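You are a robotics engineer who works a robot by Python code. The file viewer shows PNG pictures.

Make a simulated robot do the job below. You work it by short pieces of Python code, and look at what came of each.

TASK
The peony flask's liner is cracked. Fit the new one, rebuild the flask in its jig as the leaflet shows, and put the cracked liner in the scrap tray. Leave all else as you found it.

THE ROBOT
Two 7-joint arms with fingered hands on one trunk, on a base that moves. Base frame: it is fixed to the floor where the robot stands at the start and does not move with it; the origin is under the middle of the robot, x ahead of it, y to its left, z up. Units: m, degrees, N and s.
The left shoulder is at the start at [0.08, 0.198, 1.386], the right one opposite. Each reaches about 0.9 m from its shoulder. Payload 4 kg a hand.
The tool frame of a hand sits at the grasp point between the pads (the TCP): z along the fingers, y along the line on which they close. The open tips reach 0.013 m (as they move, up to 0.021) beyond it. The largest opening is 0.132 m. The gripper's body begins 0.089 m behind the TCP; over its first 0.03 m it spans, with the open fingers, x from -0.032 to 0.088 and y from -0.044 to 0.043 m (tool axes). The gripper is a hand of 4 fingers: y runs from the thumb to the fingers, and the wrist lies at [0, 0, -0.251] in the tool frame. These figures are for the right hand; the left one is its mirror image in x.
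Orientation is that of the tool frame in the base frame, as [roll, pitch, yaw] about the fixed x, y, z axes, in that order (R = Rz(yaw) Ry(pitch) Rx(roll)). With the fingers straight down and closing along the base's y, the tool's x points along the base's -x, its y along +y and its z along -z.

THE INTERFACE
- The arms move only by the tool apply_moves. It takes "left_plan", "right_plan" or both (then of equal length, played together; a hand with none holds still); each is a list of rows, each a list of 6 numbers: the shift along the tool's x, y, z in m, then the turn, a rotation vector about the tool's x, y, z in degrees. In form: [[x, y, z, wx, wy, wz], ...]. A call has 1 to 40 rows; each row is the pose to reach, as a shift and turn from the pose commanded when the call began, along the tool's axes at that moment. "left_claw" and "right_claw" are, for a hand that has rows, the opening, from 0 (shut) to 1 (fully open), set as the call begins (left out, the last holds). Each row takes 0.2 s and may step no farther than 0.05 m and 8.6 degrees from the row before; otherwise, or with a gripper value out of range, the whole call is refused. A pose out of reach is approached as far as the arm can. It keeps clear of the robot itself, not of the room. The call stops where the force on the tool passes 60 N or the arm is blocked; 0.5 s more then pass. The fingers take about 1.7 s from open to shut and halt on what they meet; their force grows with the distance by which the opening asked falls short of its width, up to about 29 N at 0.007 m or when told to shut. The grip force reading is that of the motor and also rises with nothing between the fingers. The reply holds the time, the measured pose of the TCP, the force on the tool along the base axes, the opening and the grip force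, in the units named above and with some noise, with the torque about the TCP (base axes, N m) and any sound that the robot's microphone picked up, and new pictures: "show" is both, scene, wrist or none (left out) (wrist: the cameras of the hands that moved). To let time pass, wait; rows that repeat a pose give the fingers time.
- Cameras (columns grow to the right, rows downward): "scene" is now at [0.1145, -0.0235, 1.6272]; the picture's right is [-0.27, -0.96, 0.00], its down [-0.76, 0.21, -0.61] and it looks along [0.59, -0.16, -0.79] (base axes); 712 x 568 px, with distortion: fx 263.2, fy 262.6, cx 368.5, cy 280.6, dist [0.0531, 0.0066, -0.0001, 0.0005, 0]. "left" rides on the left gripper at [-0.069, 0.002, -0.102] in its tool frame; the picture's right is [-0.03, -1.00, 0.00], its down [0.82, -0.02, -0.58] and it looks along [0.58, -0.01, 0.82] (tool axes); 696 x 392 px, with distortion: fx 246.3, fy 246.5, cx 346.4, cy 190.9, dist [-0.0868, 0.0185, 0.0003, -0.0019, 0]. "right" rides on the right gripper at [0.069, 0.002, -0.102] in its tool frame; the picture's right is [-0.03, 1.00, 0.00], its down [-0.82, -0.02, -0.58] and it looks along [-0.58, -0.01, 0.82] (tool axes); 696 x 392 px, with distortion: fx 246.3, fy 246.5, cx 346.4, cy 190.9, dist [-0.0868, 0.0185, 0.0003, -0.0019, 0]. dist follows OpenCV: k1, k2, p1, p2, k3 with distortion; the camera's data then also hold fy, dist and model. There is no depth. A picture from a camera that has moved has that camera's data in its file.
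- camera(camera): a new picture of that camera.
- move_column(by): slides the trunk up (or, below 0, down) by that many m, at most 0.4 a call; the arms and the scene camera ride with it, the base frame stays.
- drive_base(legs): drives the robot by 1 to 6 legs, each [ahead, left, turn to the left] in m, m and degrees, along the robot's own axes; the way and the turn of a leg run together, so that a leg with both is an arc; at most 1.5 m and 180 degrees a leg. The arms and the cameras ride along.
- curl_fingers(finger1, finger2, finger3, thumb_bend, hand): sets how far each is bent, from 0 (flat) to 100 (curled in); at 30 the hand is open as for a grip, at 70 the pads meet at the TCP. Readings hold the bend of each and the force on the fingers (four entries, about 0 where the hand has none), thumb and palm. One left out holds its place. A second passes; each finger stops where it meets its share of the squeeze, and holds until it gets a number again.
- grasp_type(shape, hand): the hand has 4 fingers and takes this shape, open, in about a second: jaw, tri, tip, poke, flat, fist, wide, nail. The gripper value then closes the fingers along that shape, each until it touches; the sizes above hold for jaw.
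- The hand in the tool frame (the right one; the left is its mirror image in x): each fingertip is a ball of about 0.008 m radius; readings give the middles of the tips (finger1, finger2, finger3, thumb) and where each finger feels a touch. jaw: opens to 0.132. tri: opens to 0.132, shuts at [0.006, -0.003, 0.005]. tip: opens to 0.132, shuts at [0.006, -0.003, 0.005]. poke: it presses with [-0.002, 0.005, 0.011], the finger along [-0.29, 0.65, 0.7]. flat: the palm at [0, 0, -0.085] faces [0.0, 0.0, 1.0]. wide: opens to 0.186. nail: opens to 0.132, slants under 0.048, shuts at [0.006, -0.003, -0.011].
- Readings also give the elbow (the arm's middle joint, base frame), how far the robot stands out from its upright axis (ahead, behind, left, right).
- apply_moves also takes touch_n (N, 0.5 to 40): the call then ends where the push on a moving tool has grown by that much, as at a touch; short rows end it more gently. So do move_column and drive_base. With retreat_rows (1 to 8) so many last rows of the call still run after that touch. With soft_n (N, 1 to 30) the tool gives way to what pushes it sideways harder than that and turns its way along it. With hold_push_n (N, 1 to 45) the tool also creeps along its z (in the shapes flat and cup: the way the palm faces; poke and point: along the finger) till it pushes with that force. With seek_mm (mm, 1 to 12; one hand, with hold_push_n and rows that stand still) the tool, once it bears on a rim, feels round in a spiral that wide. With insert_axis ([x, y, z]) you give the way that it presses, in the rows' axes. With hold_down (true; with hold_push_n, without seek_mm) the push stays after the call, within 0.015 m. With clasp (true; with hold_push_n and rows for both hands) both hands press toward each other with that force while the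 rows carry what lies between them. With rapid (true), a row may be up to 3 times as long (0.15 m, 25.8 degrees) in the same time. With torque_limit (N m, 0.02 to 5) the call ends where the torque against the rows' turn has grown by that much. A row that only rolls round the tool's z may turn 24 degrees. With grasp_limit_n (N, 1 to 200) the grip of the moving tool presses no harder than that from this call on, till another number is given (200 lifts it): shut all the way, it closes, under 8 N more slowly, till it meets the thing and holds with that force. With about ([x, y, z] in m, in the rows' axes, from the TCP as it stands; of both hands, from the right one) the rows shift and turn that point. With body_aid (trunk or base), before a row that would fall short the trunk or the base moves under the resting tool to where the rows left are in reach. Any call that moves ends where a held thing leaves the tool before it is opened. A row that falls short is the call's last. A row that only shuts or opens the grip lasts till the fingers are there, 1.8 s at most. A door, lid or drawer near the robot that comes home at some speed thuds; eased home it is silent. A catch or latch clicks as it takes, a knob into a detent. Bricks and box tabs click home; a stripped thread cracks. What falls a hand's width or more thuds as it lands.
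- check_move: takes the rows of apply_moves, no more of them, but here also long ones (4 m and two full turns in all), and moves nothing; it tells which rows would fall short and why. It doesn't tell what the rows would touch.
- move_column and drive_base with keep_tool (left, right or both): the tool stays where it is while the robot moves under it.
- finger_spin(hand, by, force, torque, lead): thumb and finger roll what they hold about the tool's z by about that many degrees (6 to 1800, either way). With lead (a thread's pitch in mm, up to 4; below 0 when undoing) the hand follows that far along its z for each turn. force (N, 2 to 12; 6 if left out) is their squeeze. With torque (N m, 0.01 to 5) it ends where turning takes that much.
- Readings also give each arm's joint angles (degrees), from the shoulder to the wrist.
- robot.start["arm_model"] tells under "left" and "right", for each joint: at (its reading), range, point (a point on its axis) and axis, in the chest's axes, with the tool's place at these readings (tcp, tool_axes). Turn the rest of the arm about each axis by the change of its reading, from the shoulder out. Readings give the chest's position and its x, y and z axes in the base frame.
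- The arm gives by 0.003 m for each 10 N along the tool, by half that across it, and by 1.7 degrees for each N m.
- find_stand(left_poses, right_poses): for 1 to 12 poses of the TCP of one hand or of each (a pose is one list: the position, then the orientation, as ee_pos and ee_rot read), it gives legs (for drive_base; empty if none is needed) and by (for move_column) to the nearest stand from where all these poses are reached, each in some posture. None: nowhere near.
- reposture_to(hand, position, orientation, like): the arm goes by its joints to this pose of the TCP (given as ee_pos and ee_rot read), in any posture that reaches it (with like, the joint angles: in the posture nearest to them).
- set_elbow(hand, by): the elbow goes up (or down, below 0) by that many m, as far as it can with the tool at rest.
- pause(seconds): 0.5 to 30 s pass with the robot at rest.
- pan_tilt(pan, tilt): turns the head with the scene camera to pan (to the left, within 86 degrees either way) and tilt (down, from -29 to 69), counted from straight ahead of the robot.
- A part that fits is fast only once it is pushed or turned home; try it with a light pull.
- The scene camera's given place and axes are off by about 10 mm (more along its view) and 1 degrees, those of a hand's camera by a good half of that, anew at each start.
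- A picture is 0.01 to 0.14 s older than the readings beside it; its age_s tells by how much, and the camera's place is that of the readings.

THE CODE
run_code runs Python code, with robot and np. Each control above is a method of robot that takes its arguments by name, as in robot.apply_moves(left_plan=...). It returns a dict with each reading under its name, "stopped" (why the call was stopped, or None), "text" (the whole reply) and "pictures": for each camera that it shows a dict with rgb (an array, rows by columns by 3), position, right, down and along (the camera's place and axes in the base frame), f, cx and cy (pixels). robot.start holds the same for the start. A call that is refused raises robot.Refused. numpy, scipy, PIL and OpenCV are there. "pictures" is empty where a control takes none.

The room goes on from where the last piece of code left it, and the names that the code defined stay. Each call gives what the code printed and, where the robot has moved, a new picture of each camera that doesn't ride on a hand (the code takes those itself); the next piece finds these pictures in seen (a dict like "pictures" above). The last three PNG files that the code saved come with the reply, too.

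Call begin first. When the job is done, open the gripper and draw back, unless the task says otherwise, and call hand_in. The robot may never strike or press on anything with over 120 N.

Request:
begin()

```text
The code runs in /workdir/runs/start0.
time: 0.0
left_ee_pos: [0.6302, 0.0788, 1.1602]
left_ee_rot: [179.9, 0.0, -180.0]
left_contact_force: [-0.6, -0.3, 0.3]
left_wrist_torque: [-0.03, -0.02, -0.02]
left_opening: 0.1318
left_grip_force: 0.1
left_shape: jaw
left_bend: [30.0, 30.0, 30.0, 30.0]
left_finger forces: [0.0, 0.0, 0.0, 0.1, 0.1, 0.1]
left_fingertips: [[-0.018, 0.0743, 0.0053], [0.0179, 0.0744, 0.0051], [0.0183, -0.074, 0.0051], [-0.0178, -0.0734, 0.0051]]
left_joint angles: [-12.0, 39.9, 54.0, 23.7, 107.8, 161.8, -150.2]
left_elbow: [0.3461, 0.1391, 1.3025]
right_ee_pos: [0.3584, -0.2872, 0.9859]
right_ee_rot: [-180.0, 0.0, 180.0]
right_contact_force: [0.0, 0.3, 0.7]
right_wrist_torque: [0.0, 0.01, -0.03]
right_opening: 0.1319
right_grip_force: 0.1
right_shape: jaw
right_bend: [30.0, 30.0, 30.0, 30.0]
right_finger forces: [0.0, 0.0, 0.0, 0.0, 0.1, 0.0]
right_fingertips: [[0.0181, 0.0742, 0.0051], [-0.0178, 0.0734, 0.0051], [-0.0186, -0.0744, 0.0052], [0.0186, -0.0735, 0.0044]]
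right_joint angles: [17.8, -42.1, 71.7, 87.4, 109.8, 159.6, 1.9]
right_elbow: [0.0814, -0.1978, 1.1345]
trunk travel left (down, up): [-0.795, 0.045]
robot x, y, heading: [-0.0034, 0.0031, -0.2]
stands out: [0.725, 0.275, 0.278, 0.37]
chest position: [0.0038, -0.0009, 1.3862]
chest axes: [[1.0, 0.0, -0.0023], [0.0, 1.0, 0.0005], [0.0023, -0.0005, 1.0]]
head pan, tilt: [-15.6, 52.4]
at 0 s; pictures: scene
```

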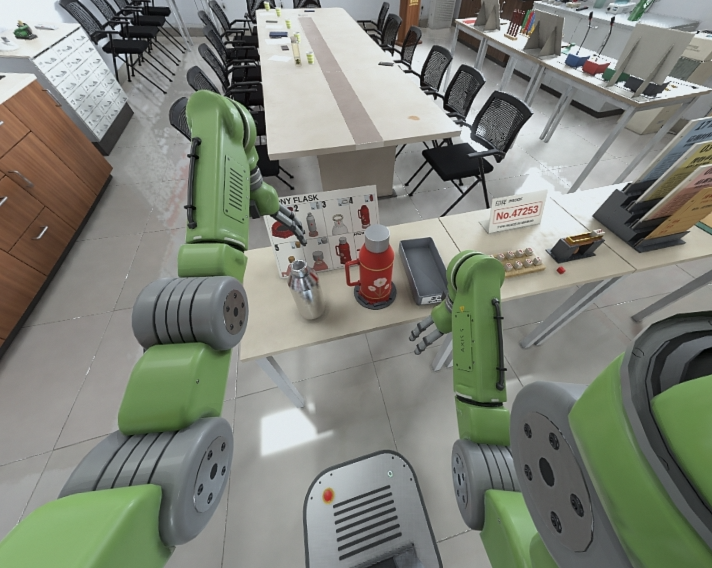

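```python
from PIL import Image
import cv2, json
print(robot.start.keys())
for k,v in robot.start.items():
    if k not in('pictures','text'): print(k, v)
p=robot.start['pictures']['scene']
print({k:v for k,v in p.items() if k!='rgb'})
def save(p,name,crop=None,s=1):
    im=Image.fromarray(p['rgb'])
    if crop: im=im.crop(crop)
    if s!=1: im=im.resize((int(im.width*s),int(im.height*s)),Image.LANCZOS)
    im.save(name)
save(p,'a.png',(240,170,480,350),5)
l=robot.camera(camera='left')['pictures']['left']; save(l,'l.png',s=2)
r=robot.camera(camera='right')['pictures']['right']; save(r,'r.png',s=2)
```

```text
dict_keys(['stopped', 'text', 'time', 'left_ee_pos', 'left_ee_rot', 'left_contact_force', 'left_wrist_torque', 'left_opening', 'left_grip_force', 'left_shape', 'left_bend', 'left_finger forces', 'left_fingertips', 'left_joint angles', 'left_elbow', 'right_ee_pos', 'right_ee_rot', 'right_contact_force', 'right_wrist_torque', 'right_opening', 'right_grip_force', 'right_shape', 'right_bend', 'right_finger forces', 'right_fingertips', 'right_joint angles', 'right_elbow', 'trunk travel left (down, up)', 'robot x, y, heading', 'stands out', 'chest position', 'chest axes', 'head pan, tilt', 'pictures', 'arm_model'])
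stopped None
time 0.0
left_ee_pos [0.6302, 0.0788, 1.1602]
left_ee_rot [179.9, 0.0, -180.0]
left_contact_force [-0.6, -0.3, 0.3]
left_wrist_torque [-0.03, -0.02, -0.02]
left_opening 0.1318
left_grip_force 0.1
left_shape jaw
left_bend [30.0, 30.0, 30.0, 30.0]
left_finger forces [0.0, 0.0, 0.0, 0.1, 0.1, 0.1]
left_fingertips [[-0.018, 0.0743, 0.0053], [0.0179, 0.0744, 0.0051], [0.0183, -0.074, 0.0051], [-0.0178, -0.0734, 0.0051]]
left_joint angles [-12.0, 39.9, 54.0, 23.7, 107.8, 161.8, -150.2]
left_elbow [0.3461, 0.1391, 1.3025]
right_ee_pos [0.3584, -0.2872, 0.9859]
right_ee_rot [-180.0, 0.0, 180.0]
right_contact_force [0.0, 0.3, 0.7]
right_wrist_torque [0.0, 0.01, -0.03]
right_opening 0.1319
right_grip_force 0.1
right_shape jaw
right_bend [30.0, 30.0, 30.0, 30.0]
right_finger forces [0.0, 0.0, 0.0, 0.0, 0.1, 0.0]
right_fingertips [[0.0181, 0.0742, 0.0051], [-0.0178, 0.0734, 0.0051], [-0.0186, -0.0744, 0.0052], [0.0186, -0.0735, 0.0044]]
right_joint angles [17.8, -42.1, 71.7, 87.4, 109.8, 159.6, 1.9]
right_elbow [0.0814, -0.1978, 1.1345]
trunk travel left (down, up) [-0.795, 0.045]
robot x, y, heading [-0.0034, 0.0031, -0.2]
stands out [0.725, 0.275, 0.278, 0.37]
chest position [0.0038, -0.0009, 1.3862]
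chest axes [[1.0, 0.0, -0.0023], [0.0, 1.0, 0.0005], [0.0023, -0.0005, 1.0]]
head pan, tilt [-15.6, 52.4]
arm_model {'left': {'at': [-12.05, 39.94, 53.97, 23.69, 107.75, 161.79, -150.19], 'range': [[-107.0, 107.0], [-66.0, 124.0], [-26.0, 95.0], [2.0, 147.0], [-164.0, 164.0], [-164.0, 164.0], [-172.0, 172.0]], 'point': [[0.0766, 0.1983, 0.1003], [0.0768, 0.1982, 0.0002], [0.1826, 0.1757, -0.1283], [0.3439, 0.1412, -0.0805], [0.4448, 0.1197, -0.0669], [0.6244, 0.0814, 0.0296], [0.6247, 0.0813, -0.0404]], 'axis': [[-0.0023, 0.0005, 1.0], [-0.2088, -0.978, 0.0], [-0.2088, -0.978, 0.0], [-0.2088, -0.978, 0.0], [-0.8656, 0.1848, -0.4654], [-0.7532, 0.4308, 0.4971], [-0.0037, 0.0005, 1.0]], 'slides': [False, False, False, False, False, False, False], 'tcp': [0.6254, 0.0812, -0.2217], 'tool_axes': [[-1.0, 0.0, -0.0037], [0.0, 1.0, -0.0005], [0.0037, -0.0005, -1.0]]}, 'right': {'at': [17.83, -42.06, 71.67, 87.39, 109.78, 159.63, 1.94], 'range': [[-107.0, 107.0], [-66.0, 124.0], [-26.0, 95.0], [2.0, 147.0], [-164.0, 164.0], [-164.0, 164.0], [-172.0, 172.0]], 'point': [[0.0766, -0.1968, 0.1005], [0.0768, -0.1968, 0.0004], [-0.03, -0.1624, -0.1245], [0.0791, -0.1975, -0.2525], [0.1775, -0.2291, -0.24], [0.3533, -0.2857, -0.1454], [0.3535, -0.2857, -0.2154]], 'axis': [[0.0023, -0.0005, -1.0], [-0.3062, -0.952, -0.0002], [-0.3062, -0.952, -0.0002], [-0.3062, -0.952, -0.0002], [0.8471, -0.2726, 0.4561], [0.8673, 0.0289, -0.497], [0.0037, -0.0006, -1.0]], 'slides': [False, False, False, False, False, False, False], 'tcp': [0.3542, -0.2859, -0.3967], 'tool_axes': [[-1.0, 0.0001, -0.0037], [0.0001, 1.0, -0.0006], [0.0037, -0.0006, -1.0]]}}
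{'position': array([ 0.1145, -0.0235,  1.6272]), 'right': array([-2.697e-01, -9.630e-01,  1.000e-04]), 'down': array([-0.7642,  0.2139, -0.6084]), 'along': array([ 0.5859, -0.1642, -0.7936]), 'f': 263.2, 'cx': 368.5, 'cy': 280.6, 'fy': 262.6, 'dist': array([ 0.0531,  0.0066, -0.0001,  0.0005,  0.    ]), 'model': 'radial', 'age_s': 0.051}
at 0 s; pictures: a.png, l.png, r.png
```

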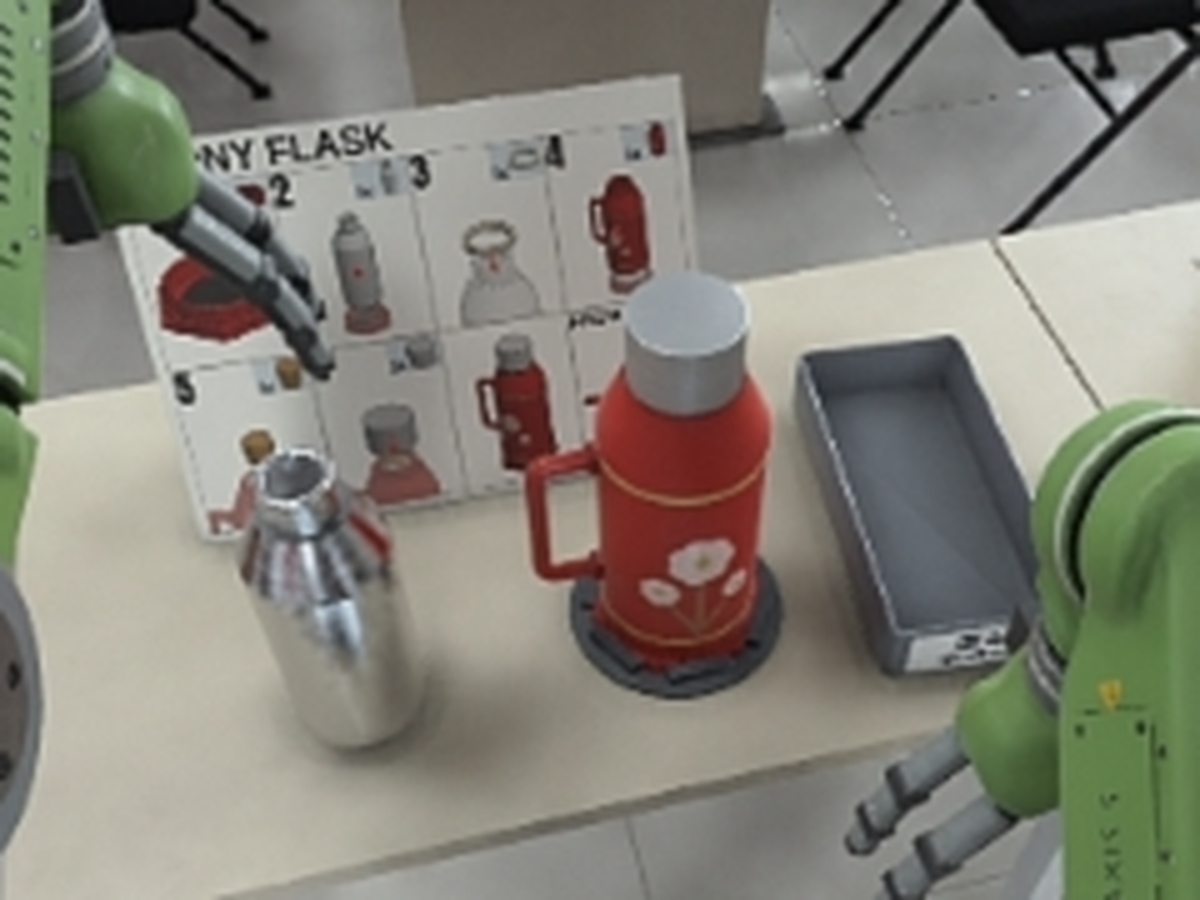

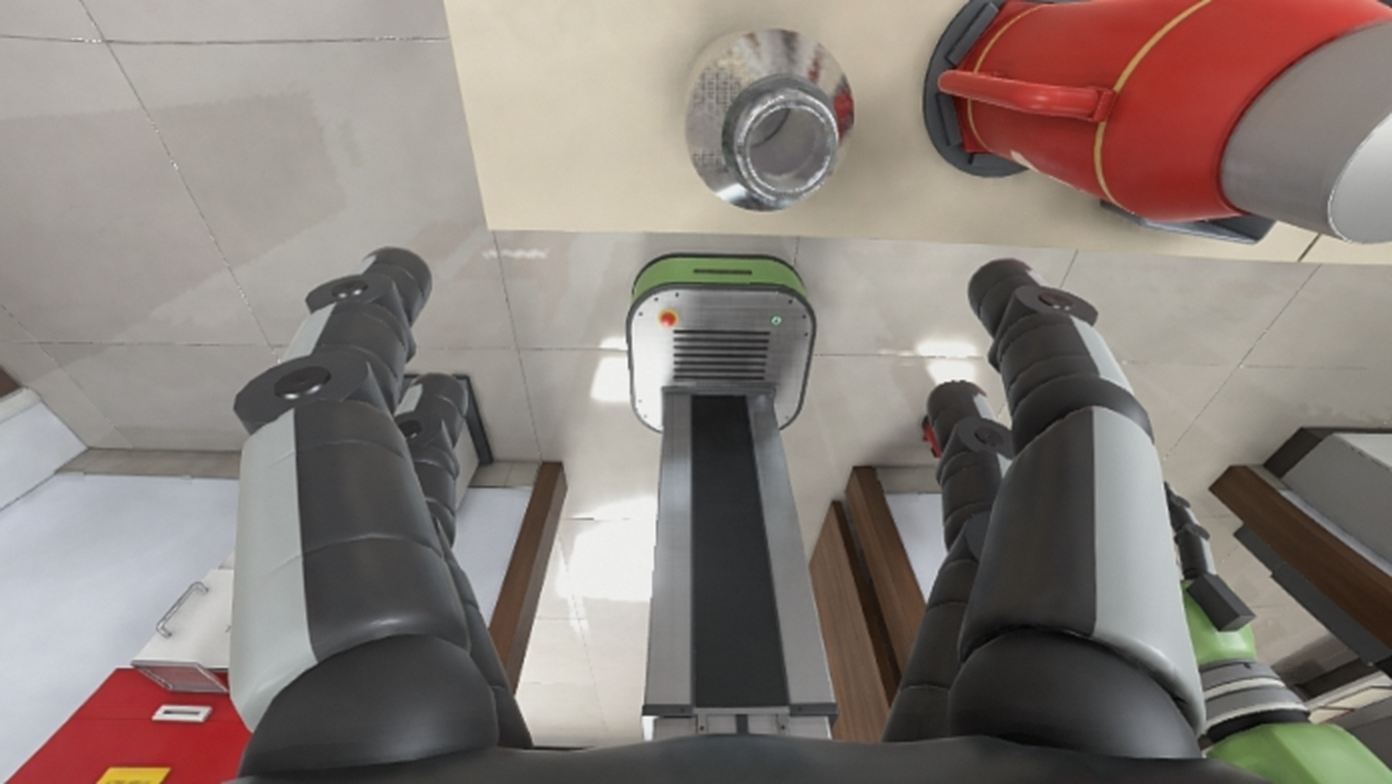

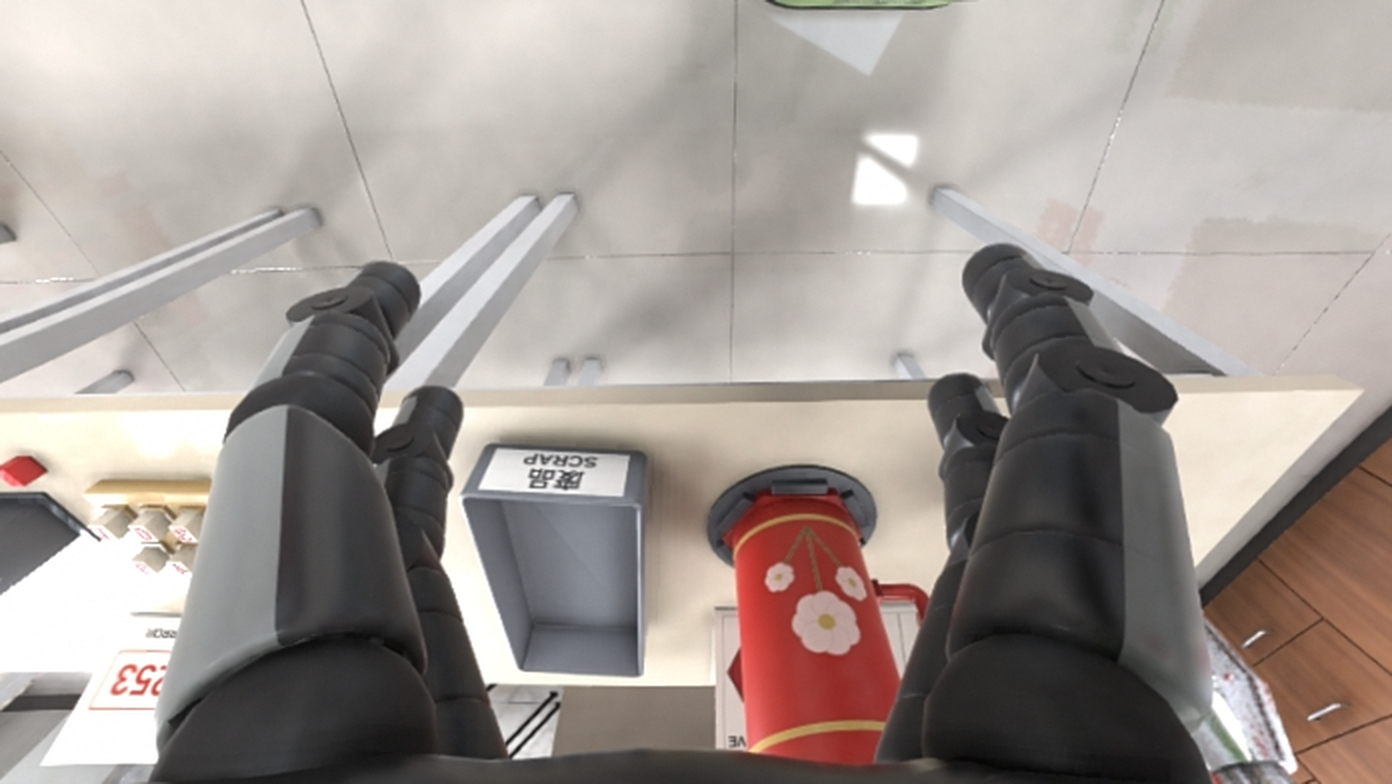

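```python
from scipy.spatial.transform import Rotation as Rot
np.set_printoptions(precision=4,suppress=True)
def K(p): return np.array([[p['f'],0,p['cx']],[0,p.get('fy',p['f']),p['cy']],[0,0,1.]])
def Rc(p): return np.array([p['right'],p['down'],p['along']]).T
def ray(p,u,v):
    x=cv2.undistortPointsIter(np.array([[[u,v]]],float),K(p),np.array(p['dist'],float),None,None,(cv2.TERM_CRITERIA_COUNT|cv2.TERM_CRITERIA_EPS,100,1e-9))[0,0]
    d=Rc(p)@np.array([x[0],x[1],1]); return np.array(p['position'],float),d/np.linalg.norm(d)
def onz(p,u,v,z):
    o,d=ray(p,u,v); return o+d*(z-o[2])/d[2]
def proj(p,X):
    X=np.atleast_2d(np.array(X,float)); Y=(X-p['position'])@Rc(p)
    return cv2.projectPoints(Y,np.zeros(3),np.zeros(3),K(p),np.array(p['dist'],float))[0][:,0]
def tri(*obs):
    A=np.zeros((3,3));b=np.zeros(3);rs=[]
    for p,u,v in obs:
        o,d=ray(p,u,v);M=np.eye(3)-np.outer(d,d);A+=M;b+=M@o;rs.append((o,M))
    X=np.linalg.solve(A,b); return X,[round(float(np.linalg.norm(M@(X-o))),4) for o,M in rs]
S0=p;L0=l;R0=r
print('liner top',tri((S0,240+297/5,170+475/5),(L0,786/2,143/2)))
print('table corner',tri((S0,240,358),(L0,488/2,229/2),(R0,1362/2,387/2)))
print('flower',tri((S0,240+702/5,170+562/5),(R0,826/2,622/2)))
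print('cup top',tri((S0,240+687/5,170+314/5),(L0,1385/2,180/2)))
for z in (0.72,0.75,0.78):
  print(z,onz(S0,240+676/5,170+615/5,z),onz(R0,792/2,520/2,z),onz(S0,240+205/5,170+542/5,z),onz(S0,240+355/5,170+690/5,z))
```

```text
liner top (array([0.6658, 0.038 , 1.031 ]), [0.0025, 0.0025])
table corner (array([0.5375, 0.288 , 0.7821]), [0.0066, 0.0067, 0.0097])
flower (array([ 0.616 , -0.2036,  0.9195]), [0.0034, 0.0034])
cup top (array([ 0.6768, -0.2045,  1.0776]), [0.0111, 0.0111])
0.72 [ 0.7135 -0.2205  0.72  ] [ 0.7519 -0.1795  0.72  ] [0.8985 0.1519 0.72  ] [0.7128 0.0483 0.72  ]
0.75 [ 0.6937 -0.214   0.75  ] [ 0.7145 -0.188   0.75  ] [0.8725 0.1461 0.75  ] [0.693 0.046 0.75 ]
0.78 [ 0.6739 -0.2075  0.78  ] [ 0.677  -0.1965  0.78  ] [0.8466 0.1403 0.78  ] [0.6732 0.0436 0.78  ]
at 0 s; pictures: none, as the robot has not moved
```

```python
ST=dict(robot.start)
def upd(r):
    for k,v in r.items():
        if k not in('pictures',): ST[k]=v
    return r
def pose(h): return np.array(ST[h+'_ee_pos']),Rot.from_euler('xyz',ST[h+'_ee_rot'],degrees=True).as_matrix()
def eul(R): return Rot.from_matrix(R).as_euler('xyz',degrees=True)
def RX(a): return Rot.from_euler('x',a,degrees=True).as_matrix()
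def RY(a): return Rot.from_euler('y',a,degrees=True).as_matrix()
def RZ(a): return Rot.from_euler('z',a,degrees=True).as_matrix()
def rows_to(h,wps,step=0.03,astep=6,start=None):
    p0,R0_=start if start is not None else pose(h)
    rows=[];pc,Rc_=p0,R0_
    for P,R in wps:
        P=pc if P is None else np.array(P,float); R=Rc_ if R is None else R
        rv=Rot.from_matrix(Rc_.T@R).as_rotvec()
        n=max(1,int(np.ceil(max(np.linalg.norm(P-pc)/step,np.degrees(np.linalg.norm(rv))/astep))))
        for i in range(1,n+1):
            pi=pc+(P-pc)*i/n; Ri=Rc_@Rot.from_rotvec(rv*i/n).as_matrix()
            rows.append([float(x) for x in list(R0_.T@(pi-p0))+list(np.degrees(Rot.from_matrix(R0_.T@Ri).as_rotvec()))])
        pc,Rc_=P,R
    return rows
def rep(r,h):
    print(h,'t',r['time'],'stop',r['stopped'],'pos',r[h+'_ee_pos'],'rot',r[h+'_ee_rot'],'F',r[h+'_contact_force'],'T',r[h+'_wrist_torque'],'open',r[h+'_opening'],'grip',r[h+'_grip_force'],'ff',r[h+'_finger forces'],'q',r[h+'_joint angles'])
    extra={k:v for k,v in r.items() if k not in robot.start}
    if extra: print('  extra',extra)
def go(h,P=None,R=None,wps=None,step=0.03,astep=6,claw=None,quiet=False,**kw):
    rows=rows_to(h,wps or [(P,R)],step,astep)
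    a={h+'_plan':rows}
    if claw is not None: a[h+'_claw']=claw
    r=upd(robot.apply_moves(**a,**kw))
    if not quiet: rep(r,h)
    return r
def chk(h,P=None,R=None,wps=None,step=0.03,astep=6):
    r=robot.check_move(**{h+'_plan':rows_to(h,wps or [(P,R)],step,astep)}); print(r['text']); return r
def cam(c): return robot.camera(camera=c)['pictures'][c]
RDL=np.diag([-1.,1,-1])   # fingers down, start orientation
Rl=RY(-75)@RDL
print(Rl)
chk('left',wps=[([0.66,0.06,1.20],RY(-40)@RDL),([0.70,-0.02,1.15],RY(-65)@RDL)])
```

```text
[[-0.2588  0.      0.9659]
 [ 0.      1.      0.    ]
 [-0.9659  0.     -0.2588]]
every row is in reach
left fingertips at the last pose, as now bent (base frame): [[0.711, 0.056, 1.166], [0.696, 0.056, 1.133], [0.696, -0.092, 1.133], [0.711, -0.092, 1.166]]
at 0 s; pictures: scene
```

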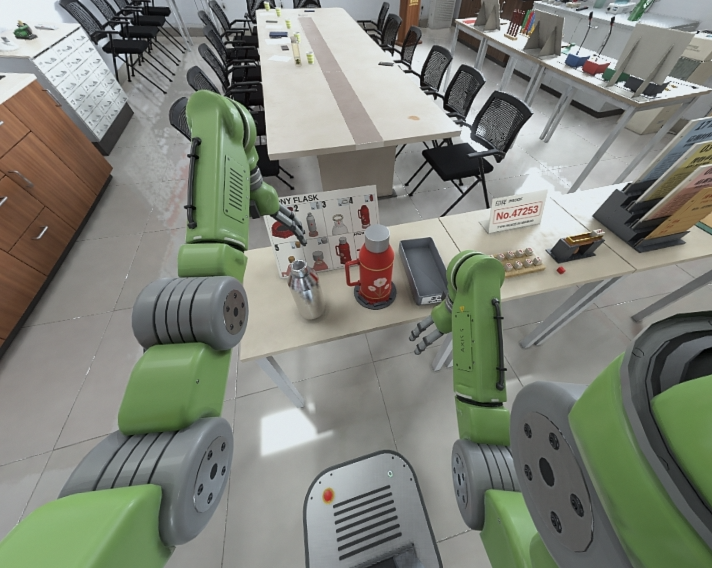

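```python
wp=[([0.66,0.06,1.21],RY(-40)@RDL),([0.74,0.0,1.17],RY(-85)@RDL)]
c=chk('left',wps=wp)
if 'every row' in c['text']:
    go('left',wps=wp)
    L1=cam('left'); save(L1,'l.png',s=2)
```

```text
every row is in reach
left fingertips at the last pose, as now bent (base frame): [[0.745, 0.076, 1.189], [0.742, 0.076, 1.153], [0.742, -0.072, 1.153], [0.745, -0.072, 1.189]]
left t 4.1 stop None pos [0.7395, 0.0026, 1.1717] rot [178.4, 85.0, 178.5] F [0.0, 0.7, -0.2] T [0.02, 0.0, 0.01] open 0.1318 grip 0.1 ff [0.0, 0.0, 0.0, 0.0, 0.0, 0.1] q [-25.7, 10.6, 24.9, 78.0, 123.6, 44.2, -61.1]
  extra {"left joints allow a turn about the tool's z of": [160.0, -230.0]}
at 4 s; pictures: scene, l.png
```

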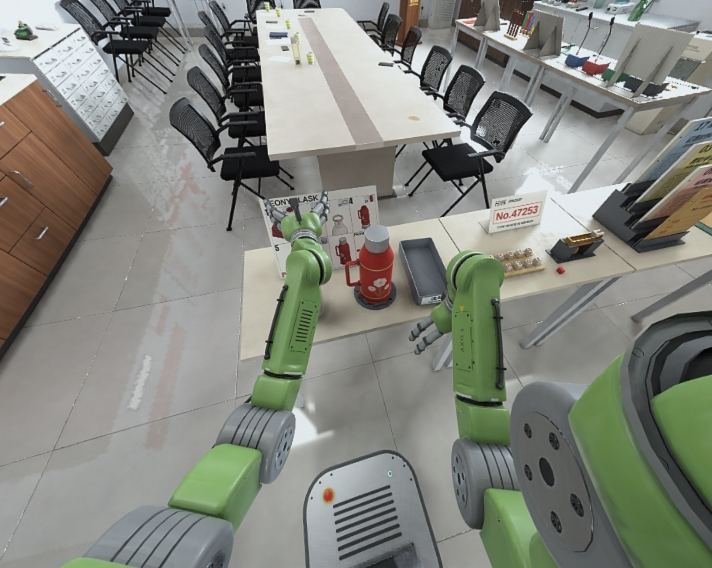

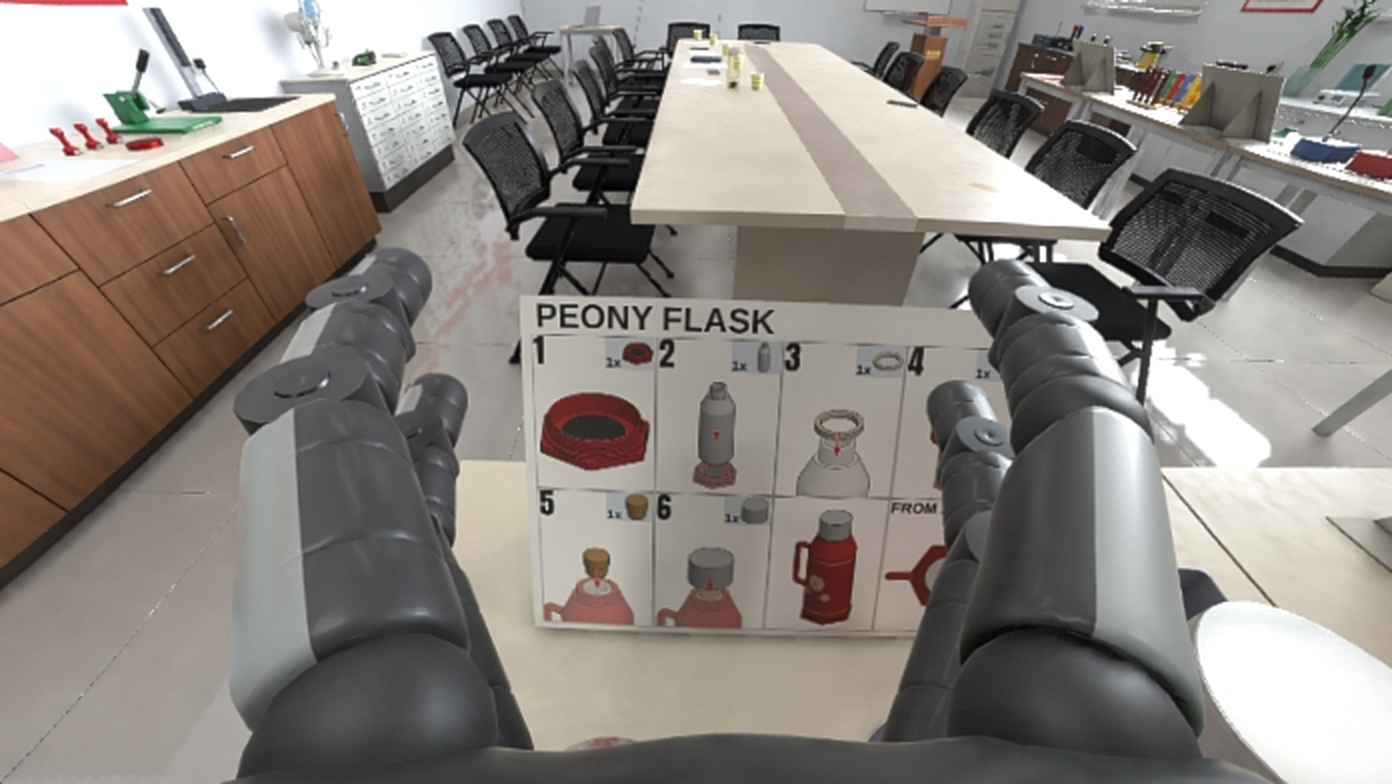

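```python
S1=seen['scene']
print(tri((L1,521/2,296/2),(S1,261,200)))
print(tri((L1,534/2,626/2),(S0,240+205/5,170+542/5)))
print(tri((L1,1290/2,680/2),(S0,240+687/5,170+314/5),(L0,1385/2,180/2)))
wp=[([0.80,-0.03,1.19],RY(-70)@RDL),([0.83,-0.08,1.16],RZ(-12)@RY(-65)@RDL)]
c=chk('left',wps=wp)
```

```text
(array([0.9557, 0.1224, 1.0698]), [0.0048, 0.0048])
(array([0.8335, 0.137 , 0.7949]), [0.0004, 0.0004])
(array([ 0.6843, -0.2052,  1.0772]), [0.0114, 0.008, 0.0162])
every row is in reach
left fingertips at the last pose, as now bent (base frame): [[0.857, -0.011, 1.174], [0.842, -0.008, 1.141], [0.811, -0.153, 1.142], [0.826, -0.156, 1.175]]
at 4 s; pictures: scene
```

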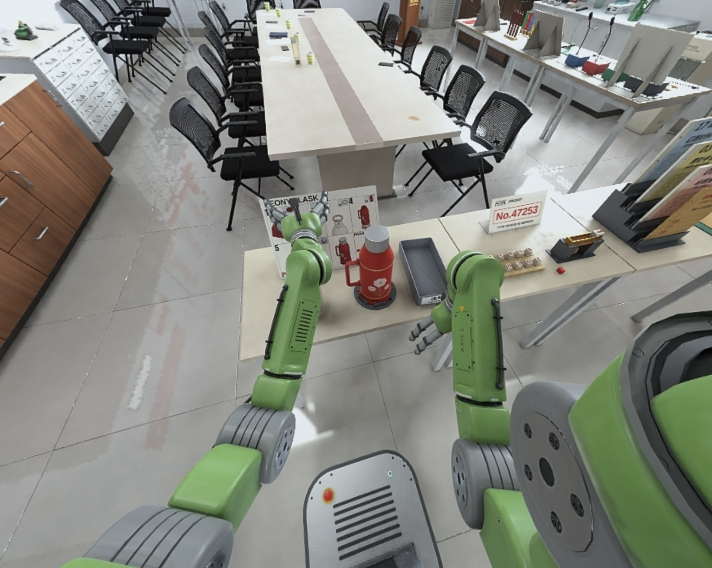

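```python
wp=[([0.80,-0.03,1.19],RY(-70)@RDL),([0.83,-0.09,1.12],RZ(-18)@RY(-65)@RDL)]
c=chk('left',wps=wp)
if 'every row' in c['text']:
    go('left',wps=wp)
    L2=cam('left'); save(L2,'l.png',s=2); save(L2,'a.png',(220,60,480,320),4)
```

```text
every row is in reach
left fingertips at the last pose, as now bent (base frame): [[0.864, -0.024, 1.134], [0.849, -0.02, 1.102], [0.803, -0.161, 1.102], [0.818, -0.165, 1.135]]
left t 6.1 stop None pos [0.8285, -0.0907, 1.1197] rot [179.9, 64.9, 161.9] F [-0.1, 0.3, -0.4] T [0.0, 0.01, -0.01] open 0.1318 grip 0.1 ff [0.0, 0.1, 0.1, 0.0, 0.0, 0.0] q [-22.2, 39.0, 18.4, 45.2, 162.4, 43.9, -94.7]
  extra {"left joints allow a turn about the tool's z of": [80.0, -260.0]}
at 6 s; pictures: scene, l.png, a.png
```

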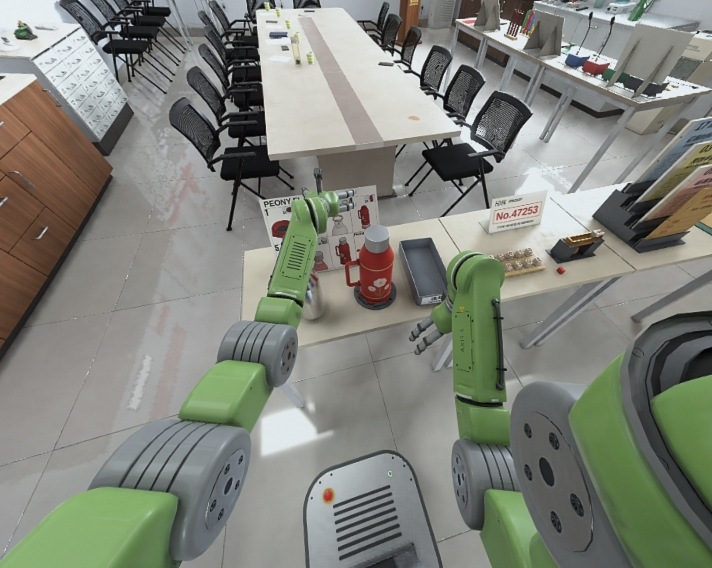

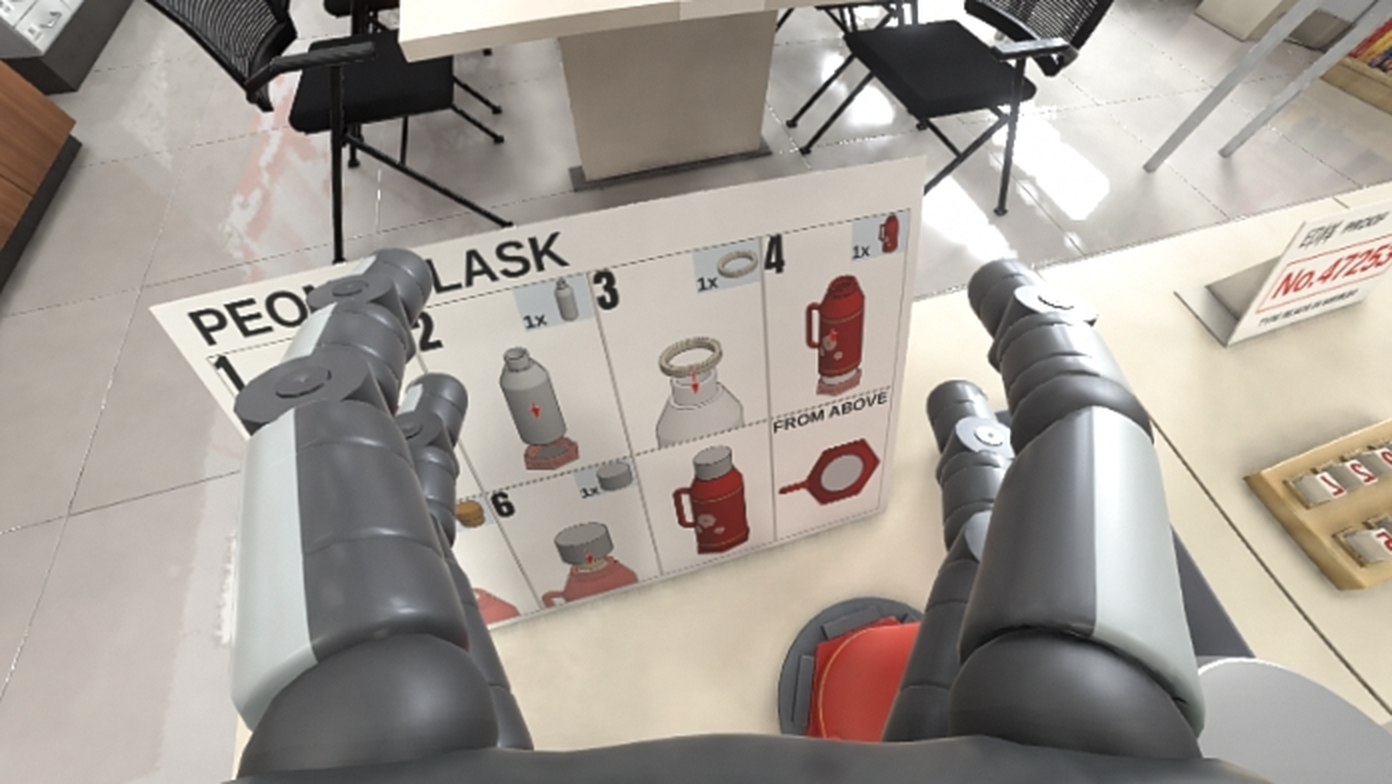

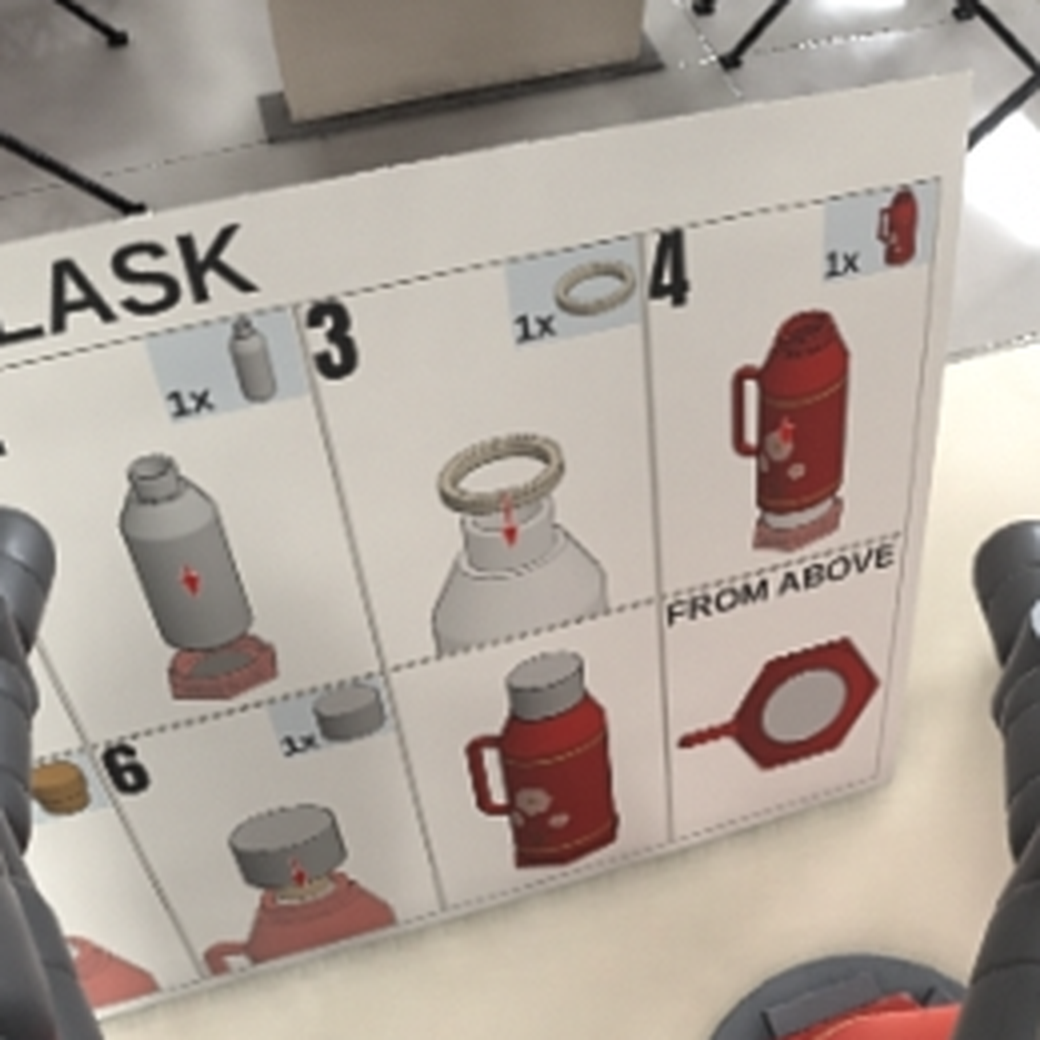

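```python
wp=[([0.87,-0.12,1.07],RZ(-18)@RY(-65)@RDL)]
c=chk('left',wps=wp)
if 'every row' in c['text']:
    go('left',wps=wp,touch_n=5)
    L3=cam('left'); save(L3,'a.png',(220,40,480,340),4)
wp=[([0.85,-0.02,1.09],RZ(-5)@RY(-68)@RDL),([0.87,0.08,1.05],RZ(0)@RY(-68)@RDL)]
c=chk('left',wps=wp)
if 'every row' in c['text']:
    go('left',wps=wp,step=0.02)
    L4=cam('left'); save(L4,'b.png',(220,40,480,340),4)
```

```text
left hand would fall short: row 3 (row 3: the arm is stretched; short by 0.012 m and 0.0 degrees; the last pose is in reach with the trunk moved by -0.05 m; with body_aid the robot looks for a place from which the rows are in reach)
left fingertips at the last pose, as now bent (base frame): [[0.905, -0.054, 1.085], [0.891, -0.05, 1.052], [0.845, -0.19, 1.053], [0.859, -0.195, 1.085]]
every row is in reach
left fingertips at the last pose, as now bent (base frame): [[0.883, 0.153, 1.064], [0.869, 0.153, 1.031], [0.869, 0.005, 1.032], [0.882, 0.005, 1.065]]
left t 9.0 stop None pos [0.8704, 0.079, 1.0492] rot [-179.8, 67.9, -179.9] F [-0.8, -0.1, 0.4] T [-0.01, 0.01, 0.03] open 0.1318 grip 0.0 ff [0.1, 0.0, 0.0, 0.0, 0.0, 0.0] q [-12.0, 41.3, 8.6, 40.1, 145.8, 28.8, -68.0]
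  extra {"left joints allow a turn about the tool's z of": [130.0, -240.0]}
at 9 s; pictures: scene, b.png
```

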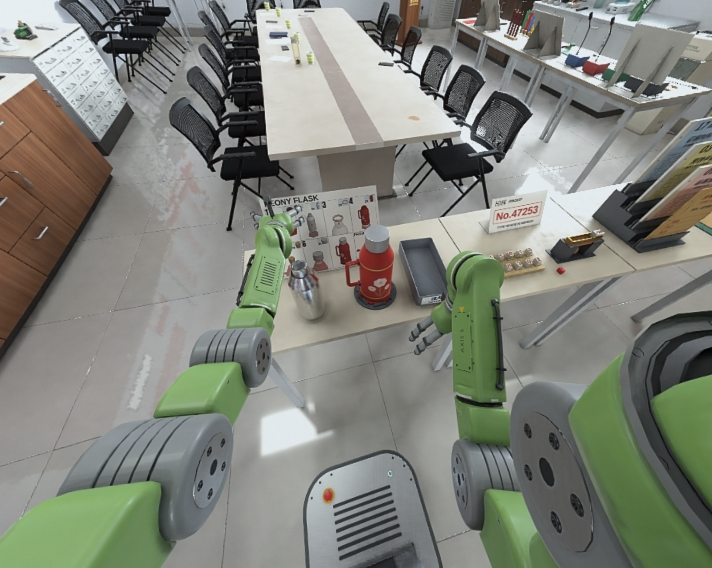

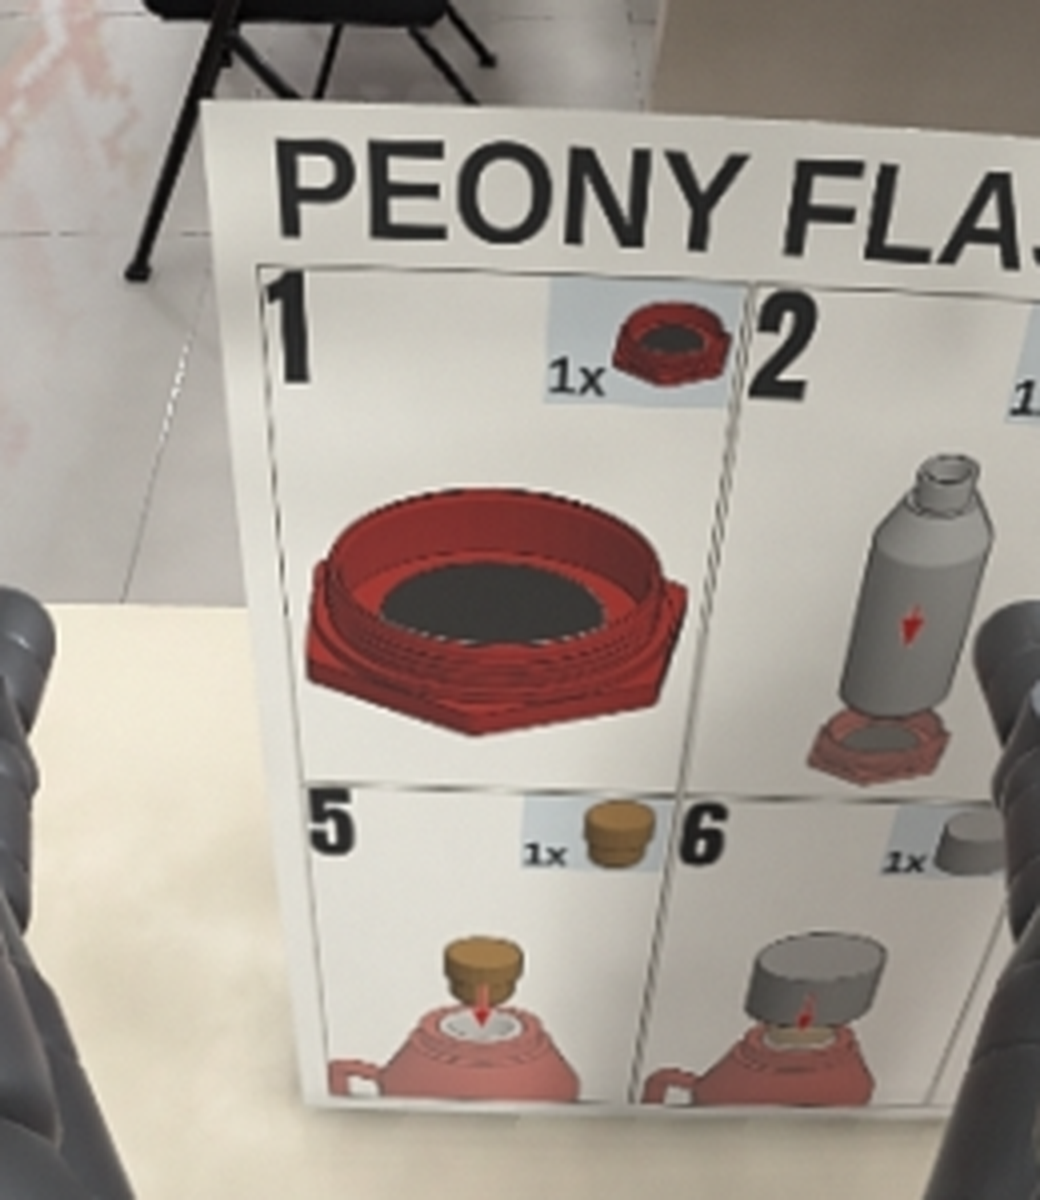

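```python
go('left',wps=[([0.80,0.10,1.17],RY(-68)@RDL),([0.60,0.16,1.22],RY(-45)@RDL)])
print('feet',onz(R0,938/2,192/2,0),onz(R0,566/2,197/2,0),onz(R0,526/2,197/2,0),onz(S0,300,405,0))
print('base front',tri((S0,352,456),(L0,720/2,282/2)), 'estop',tri((S0,328,495),(L0,668/2,319/2)))
print('table edge',[onz(S0,u,v,0.78) for u,v in [(240,358),(400,321),(244,250),(437,218)]])
AM=robot.start['arm_model']
def fk(h,q):
    m=AM[h];R=np.eye(3);t=np.zeros(3);pts=[]
    for a,p_,ax,qq in zip(m['at'],m['point'],m['axis'],q):
        p_=np.array(p_);ax=np.array(ax)/np.linalg.norm(ax)
        pts.append(R@p_+t)
        Rj=Rot.from_rotvec(ax*np.radians(qq-a)).as_matrix()
        t=t+R@(p_-Rj@p_);R=R@Rj
    return R@np.array(m['tcp'])+t,R@np.array(m['tool_axes']).T,pts
def chest(): return np.array(ST['chest position']),np.array(ST['chest axes']).T
P,R,_=fk('left',ST['left_joint angles']);c,Rch=chest();print(c+Rch@P,eul(Rch@R))
from scipy.optimize import least_squares
def ik(h,P,R,q0=None,ch=None,n=12,seed=0):
    c,Rch=ch if ch is not None else chest()
    Pl=Rch.T@(np.array(P)-c);Rl=Rch.T@R
    rg=np.array(AM[h]['range']);lo,hi=rg[:,0]+2,rg[:,1]-2
    rng=np.random.default_rng(seed);out=[]
    for i in range(n if q0 is None else 1):
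        qs=np.clip(q0,lo+.01,hi-.01) if q0 is not None else rng.uniform(lo,hi)
        def f(q):
            p_,r_,_=fk(h,q);return np.r_[(p_-Pl)*100,Rot.from_matrix(Rl.T@r_).as_rotvec()*30,(q-(qs if q0 is not None else (lo+hi)/2))*1e-3]
        s=least_squares(f,qs,bounds=(lo,hi),max_nfev=80)
        e=np.linalg.norm(f(s.x)[:6]); out.append((round(e,3),np.round(s.x)))
    out.sort(key=lambda x:x[0]);return out
for h in('left','right'):
  for z in (1.0,1.15,1.3,1.36):
    print(h,z,ik(h,[0.675,-0.2,z],RDL,ch=(np.array([0.15,-0.1,1.43]),np.eye(3)),n=6)[:2])
```

```text
left t 12.1 stop None pos [0.5995, 0.1613, 1.2216] rot [-179.6, 45.3, -179.7] F [0.4, -0.3, 0.7] T [0.0, -0.01, -0.01] open 0.1318 grip 0.0 ff [0.0, 0.0, 0.0, 0.1, 0.0, 0.1] q [-6.0, -9.9, 70.4, 84.1, 133.1, 123.5, -129.3]
  extra {"left joints allow a turn about the tool's z of": [50.0, -320.0]}
feet [0.5666 0.2492 0.    ] [ 0.5646 -0.5639  0.    ] [ 0.561  -0.6516  0.    ] [0.5652 0.2523 0.    ]
base front (array([0.2388, 0.0127, 0.2133]), [0.0049, 0.0049]) estop (array([0.142 , 0.1334, 0.2172]), [0.0065, 0.0065])
table edge [array([0.5459, 0.2912, 0.78  ]), array([ 0.5313, -0.2588,  0.78  ]), array([1.051 , 0.2824, 0.78  ]), array([ 1.0238, -0.6283,  0.78  ])]
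[0.5955 0.1602 1.2229] [-179.5321   45.3712 -179.8746]
left 1.0 [(np.float64(20.749), array([ -20.,  -14.,   86.,    4., -162.,   67., -104.])), (np.float64(20.749), array([ -20.,  -14.,   86.,    4., -162.,   67., -104.]))]
left 1.15 [(np.float64(25.105), array([ -17.,   -7.,   93.,    4., -162.,   83., -104.])), (np.float64(25.105), array([ -17.,   -7.,   93.,    4., -162.,   83., -104.]))]
left 1.3 [(np.float64(1.936), array([ -34.,   46.,   70.,    4.,  108.,  162., -129.])), (np.float64(27.966), array([-21.,  38.,  80.,   4., 102., 162., 170.]))]
left 1.36 [(np.float64(4.78), array([ -34.,   57.,   62.,    4.,  108.,  162., -129.])), (np.float64(28.24), array([-24.,  46.,  76.,   4.,  98., 162., 170.]))]
right 1.0 [(np.float64(0.0), array([-12.,   9.,  33.,  72., 118., 150.,  41.])), (np.float64(0.0), array([ -12.,   -6.,   72.,   34.,   44., -126.,  -33.]))]
right 1.15 [(np.float64(0.001), array([-12.,   1.,  87.,  30., 108., 162.,  30.])), (np.float64(0.001), array([ -12.,   -0.,   93.,   21.,   64., -153.,  -14.]))]
right 1.3 [(np.float64(5.606), array([-12.,  25.,  93.,   4., 108., 162.,  30.])), (np.float64(5.607), array([ -12.,   25.,   93.,    4.,   72., -162.,   -5.]))]
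right 1.36 [(np.float64(8.595), array([-12.,  30.,  93.,   4., 108., 162.,  30.])), (np.float64(8.596), array([ -12.,   30.,   93.,    4.,   72., -162.,   -5.]))]
at 12 s; pictures: scene
```

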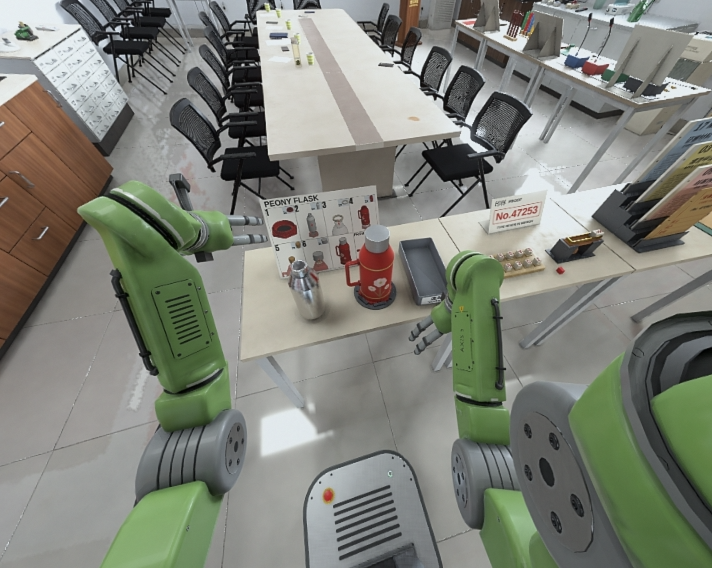

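```python
VR=[R0];VRp=[(np.array(robot.start['right_ee_pos']),Rot.from_euler('xyz',robot.start['right_ee_rot'],degrees=True).as_matrix())]
def shot(h):
    r=robot.camera(camera=h); p=r['pictures'][h]
    if h+'_ee_pos' in r: upd(r)
    p['tool']=pose(h); return p
wp=[([0.50,-0.32,1.09],RDL),([0.56,-0.27,1.17],RDL)]
c=chk('right',wps=wp)
if 'every row' in c['text']:
    go('right',wps=wp)
    R1=shot('right'); save(R1,'a.png',s=2)
    wp=[([0.66,-0.2,1.20],RDL)]
    c=chk('right',wps=wp)
    if 'every row' in c['text']:
        go('right',wps=wp)
        R2=shot('right'); save(R2,'b.png',s=2)
print(robot.camera(camera='right').keys())
```

```text
every row is in reach
right fingertips at the last pose, as now bent (base frame): [[0.54, -0.196, 1.166], [0.576, -0.196, 1.166], [0.576, -0.344, 1.166], [0.54, -0.344, 1.166]]
right t 15.2 stop None pos [0.5604, -0.2698, 1.1681] rot [-180.0, -0.1, 180.0] F [-0.6, -0.1, -0.4] T [-0.01, 0.01, -0.03] open 0.1319 grip 0.0 ff [0.0, 0.0, 0.0, 0.1, 0.1, 0.0] q [8.5, 14.4, 89.8, 14.2, 104.7, 165.1, 6.2]
  extra {"right joints allow a turn about the tool's z of": [160.0, -180.0]}
every row is in reach
right fingertips at the last pose, as now bent (base frame): [[0.64, -0.126, 1.198], [0.676, -0.126, 1.198], [0.676, -0.274, 1.198], [0.64, -0.274, 1.198]]
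right t 16.8 stop None pos [0.6587, -0.2011, 1.2018] rot [-179.9, -0.2, -180.0] F [-0.4, -0.3, 0.1] T [0.03, -0.01, 0.0] open 0.1319 grip 0.0 ff [0.1, 0.0, 0.1, 0.1, 0.0, 0.0] q [0.3, 49.0, 51.1, 16.4, 111.0, 158.2, 20.7]
  extra {"right joints allow a turn about the tool's z of": [150.0, -200.0]}
dict_keys(['stopped', 'text', 'taken', 'pictures'])
at 17 s; pictures: scene, a.png, b.png
```

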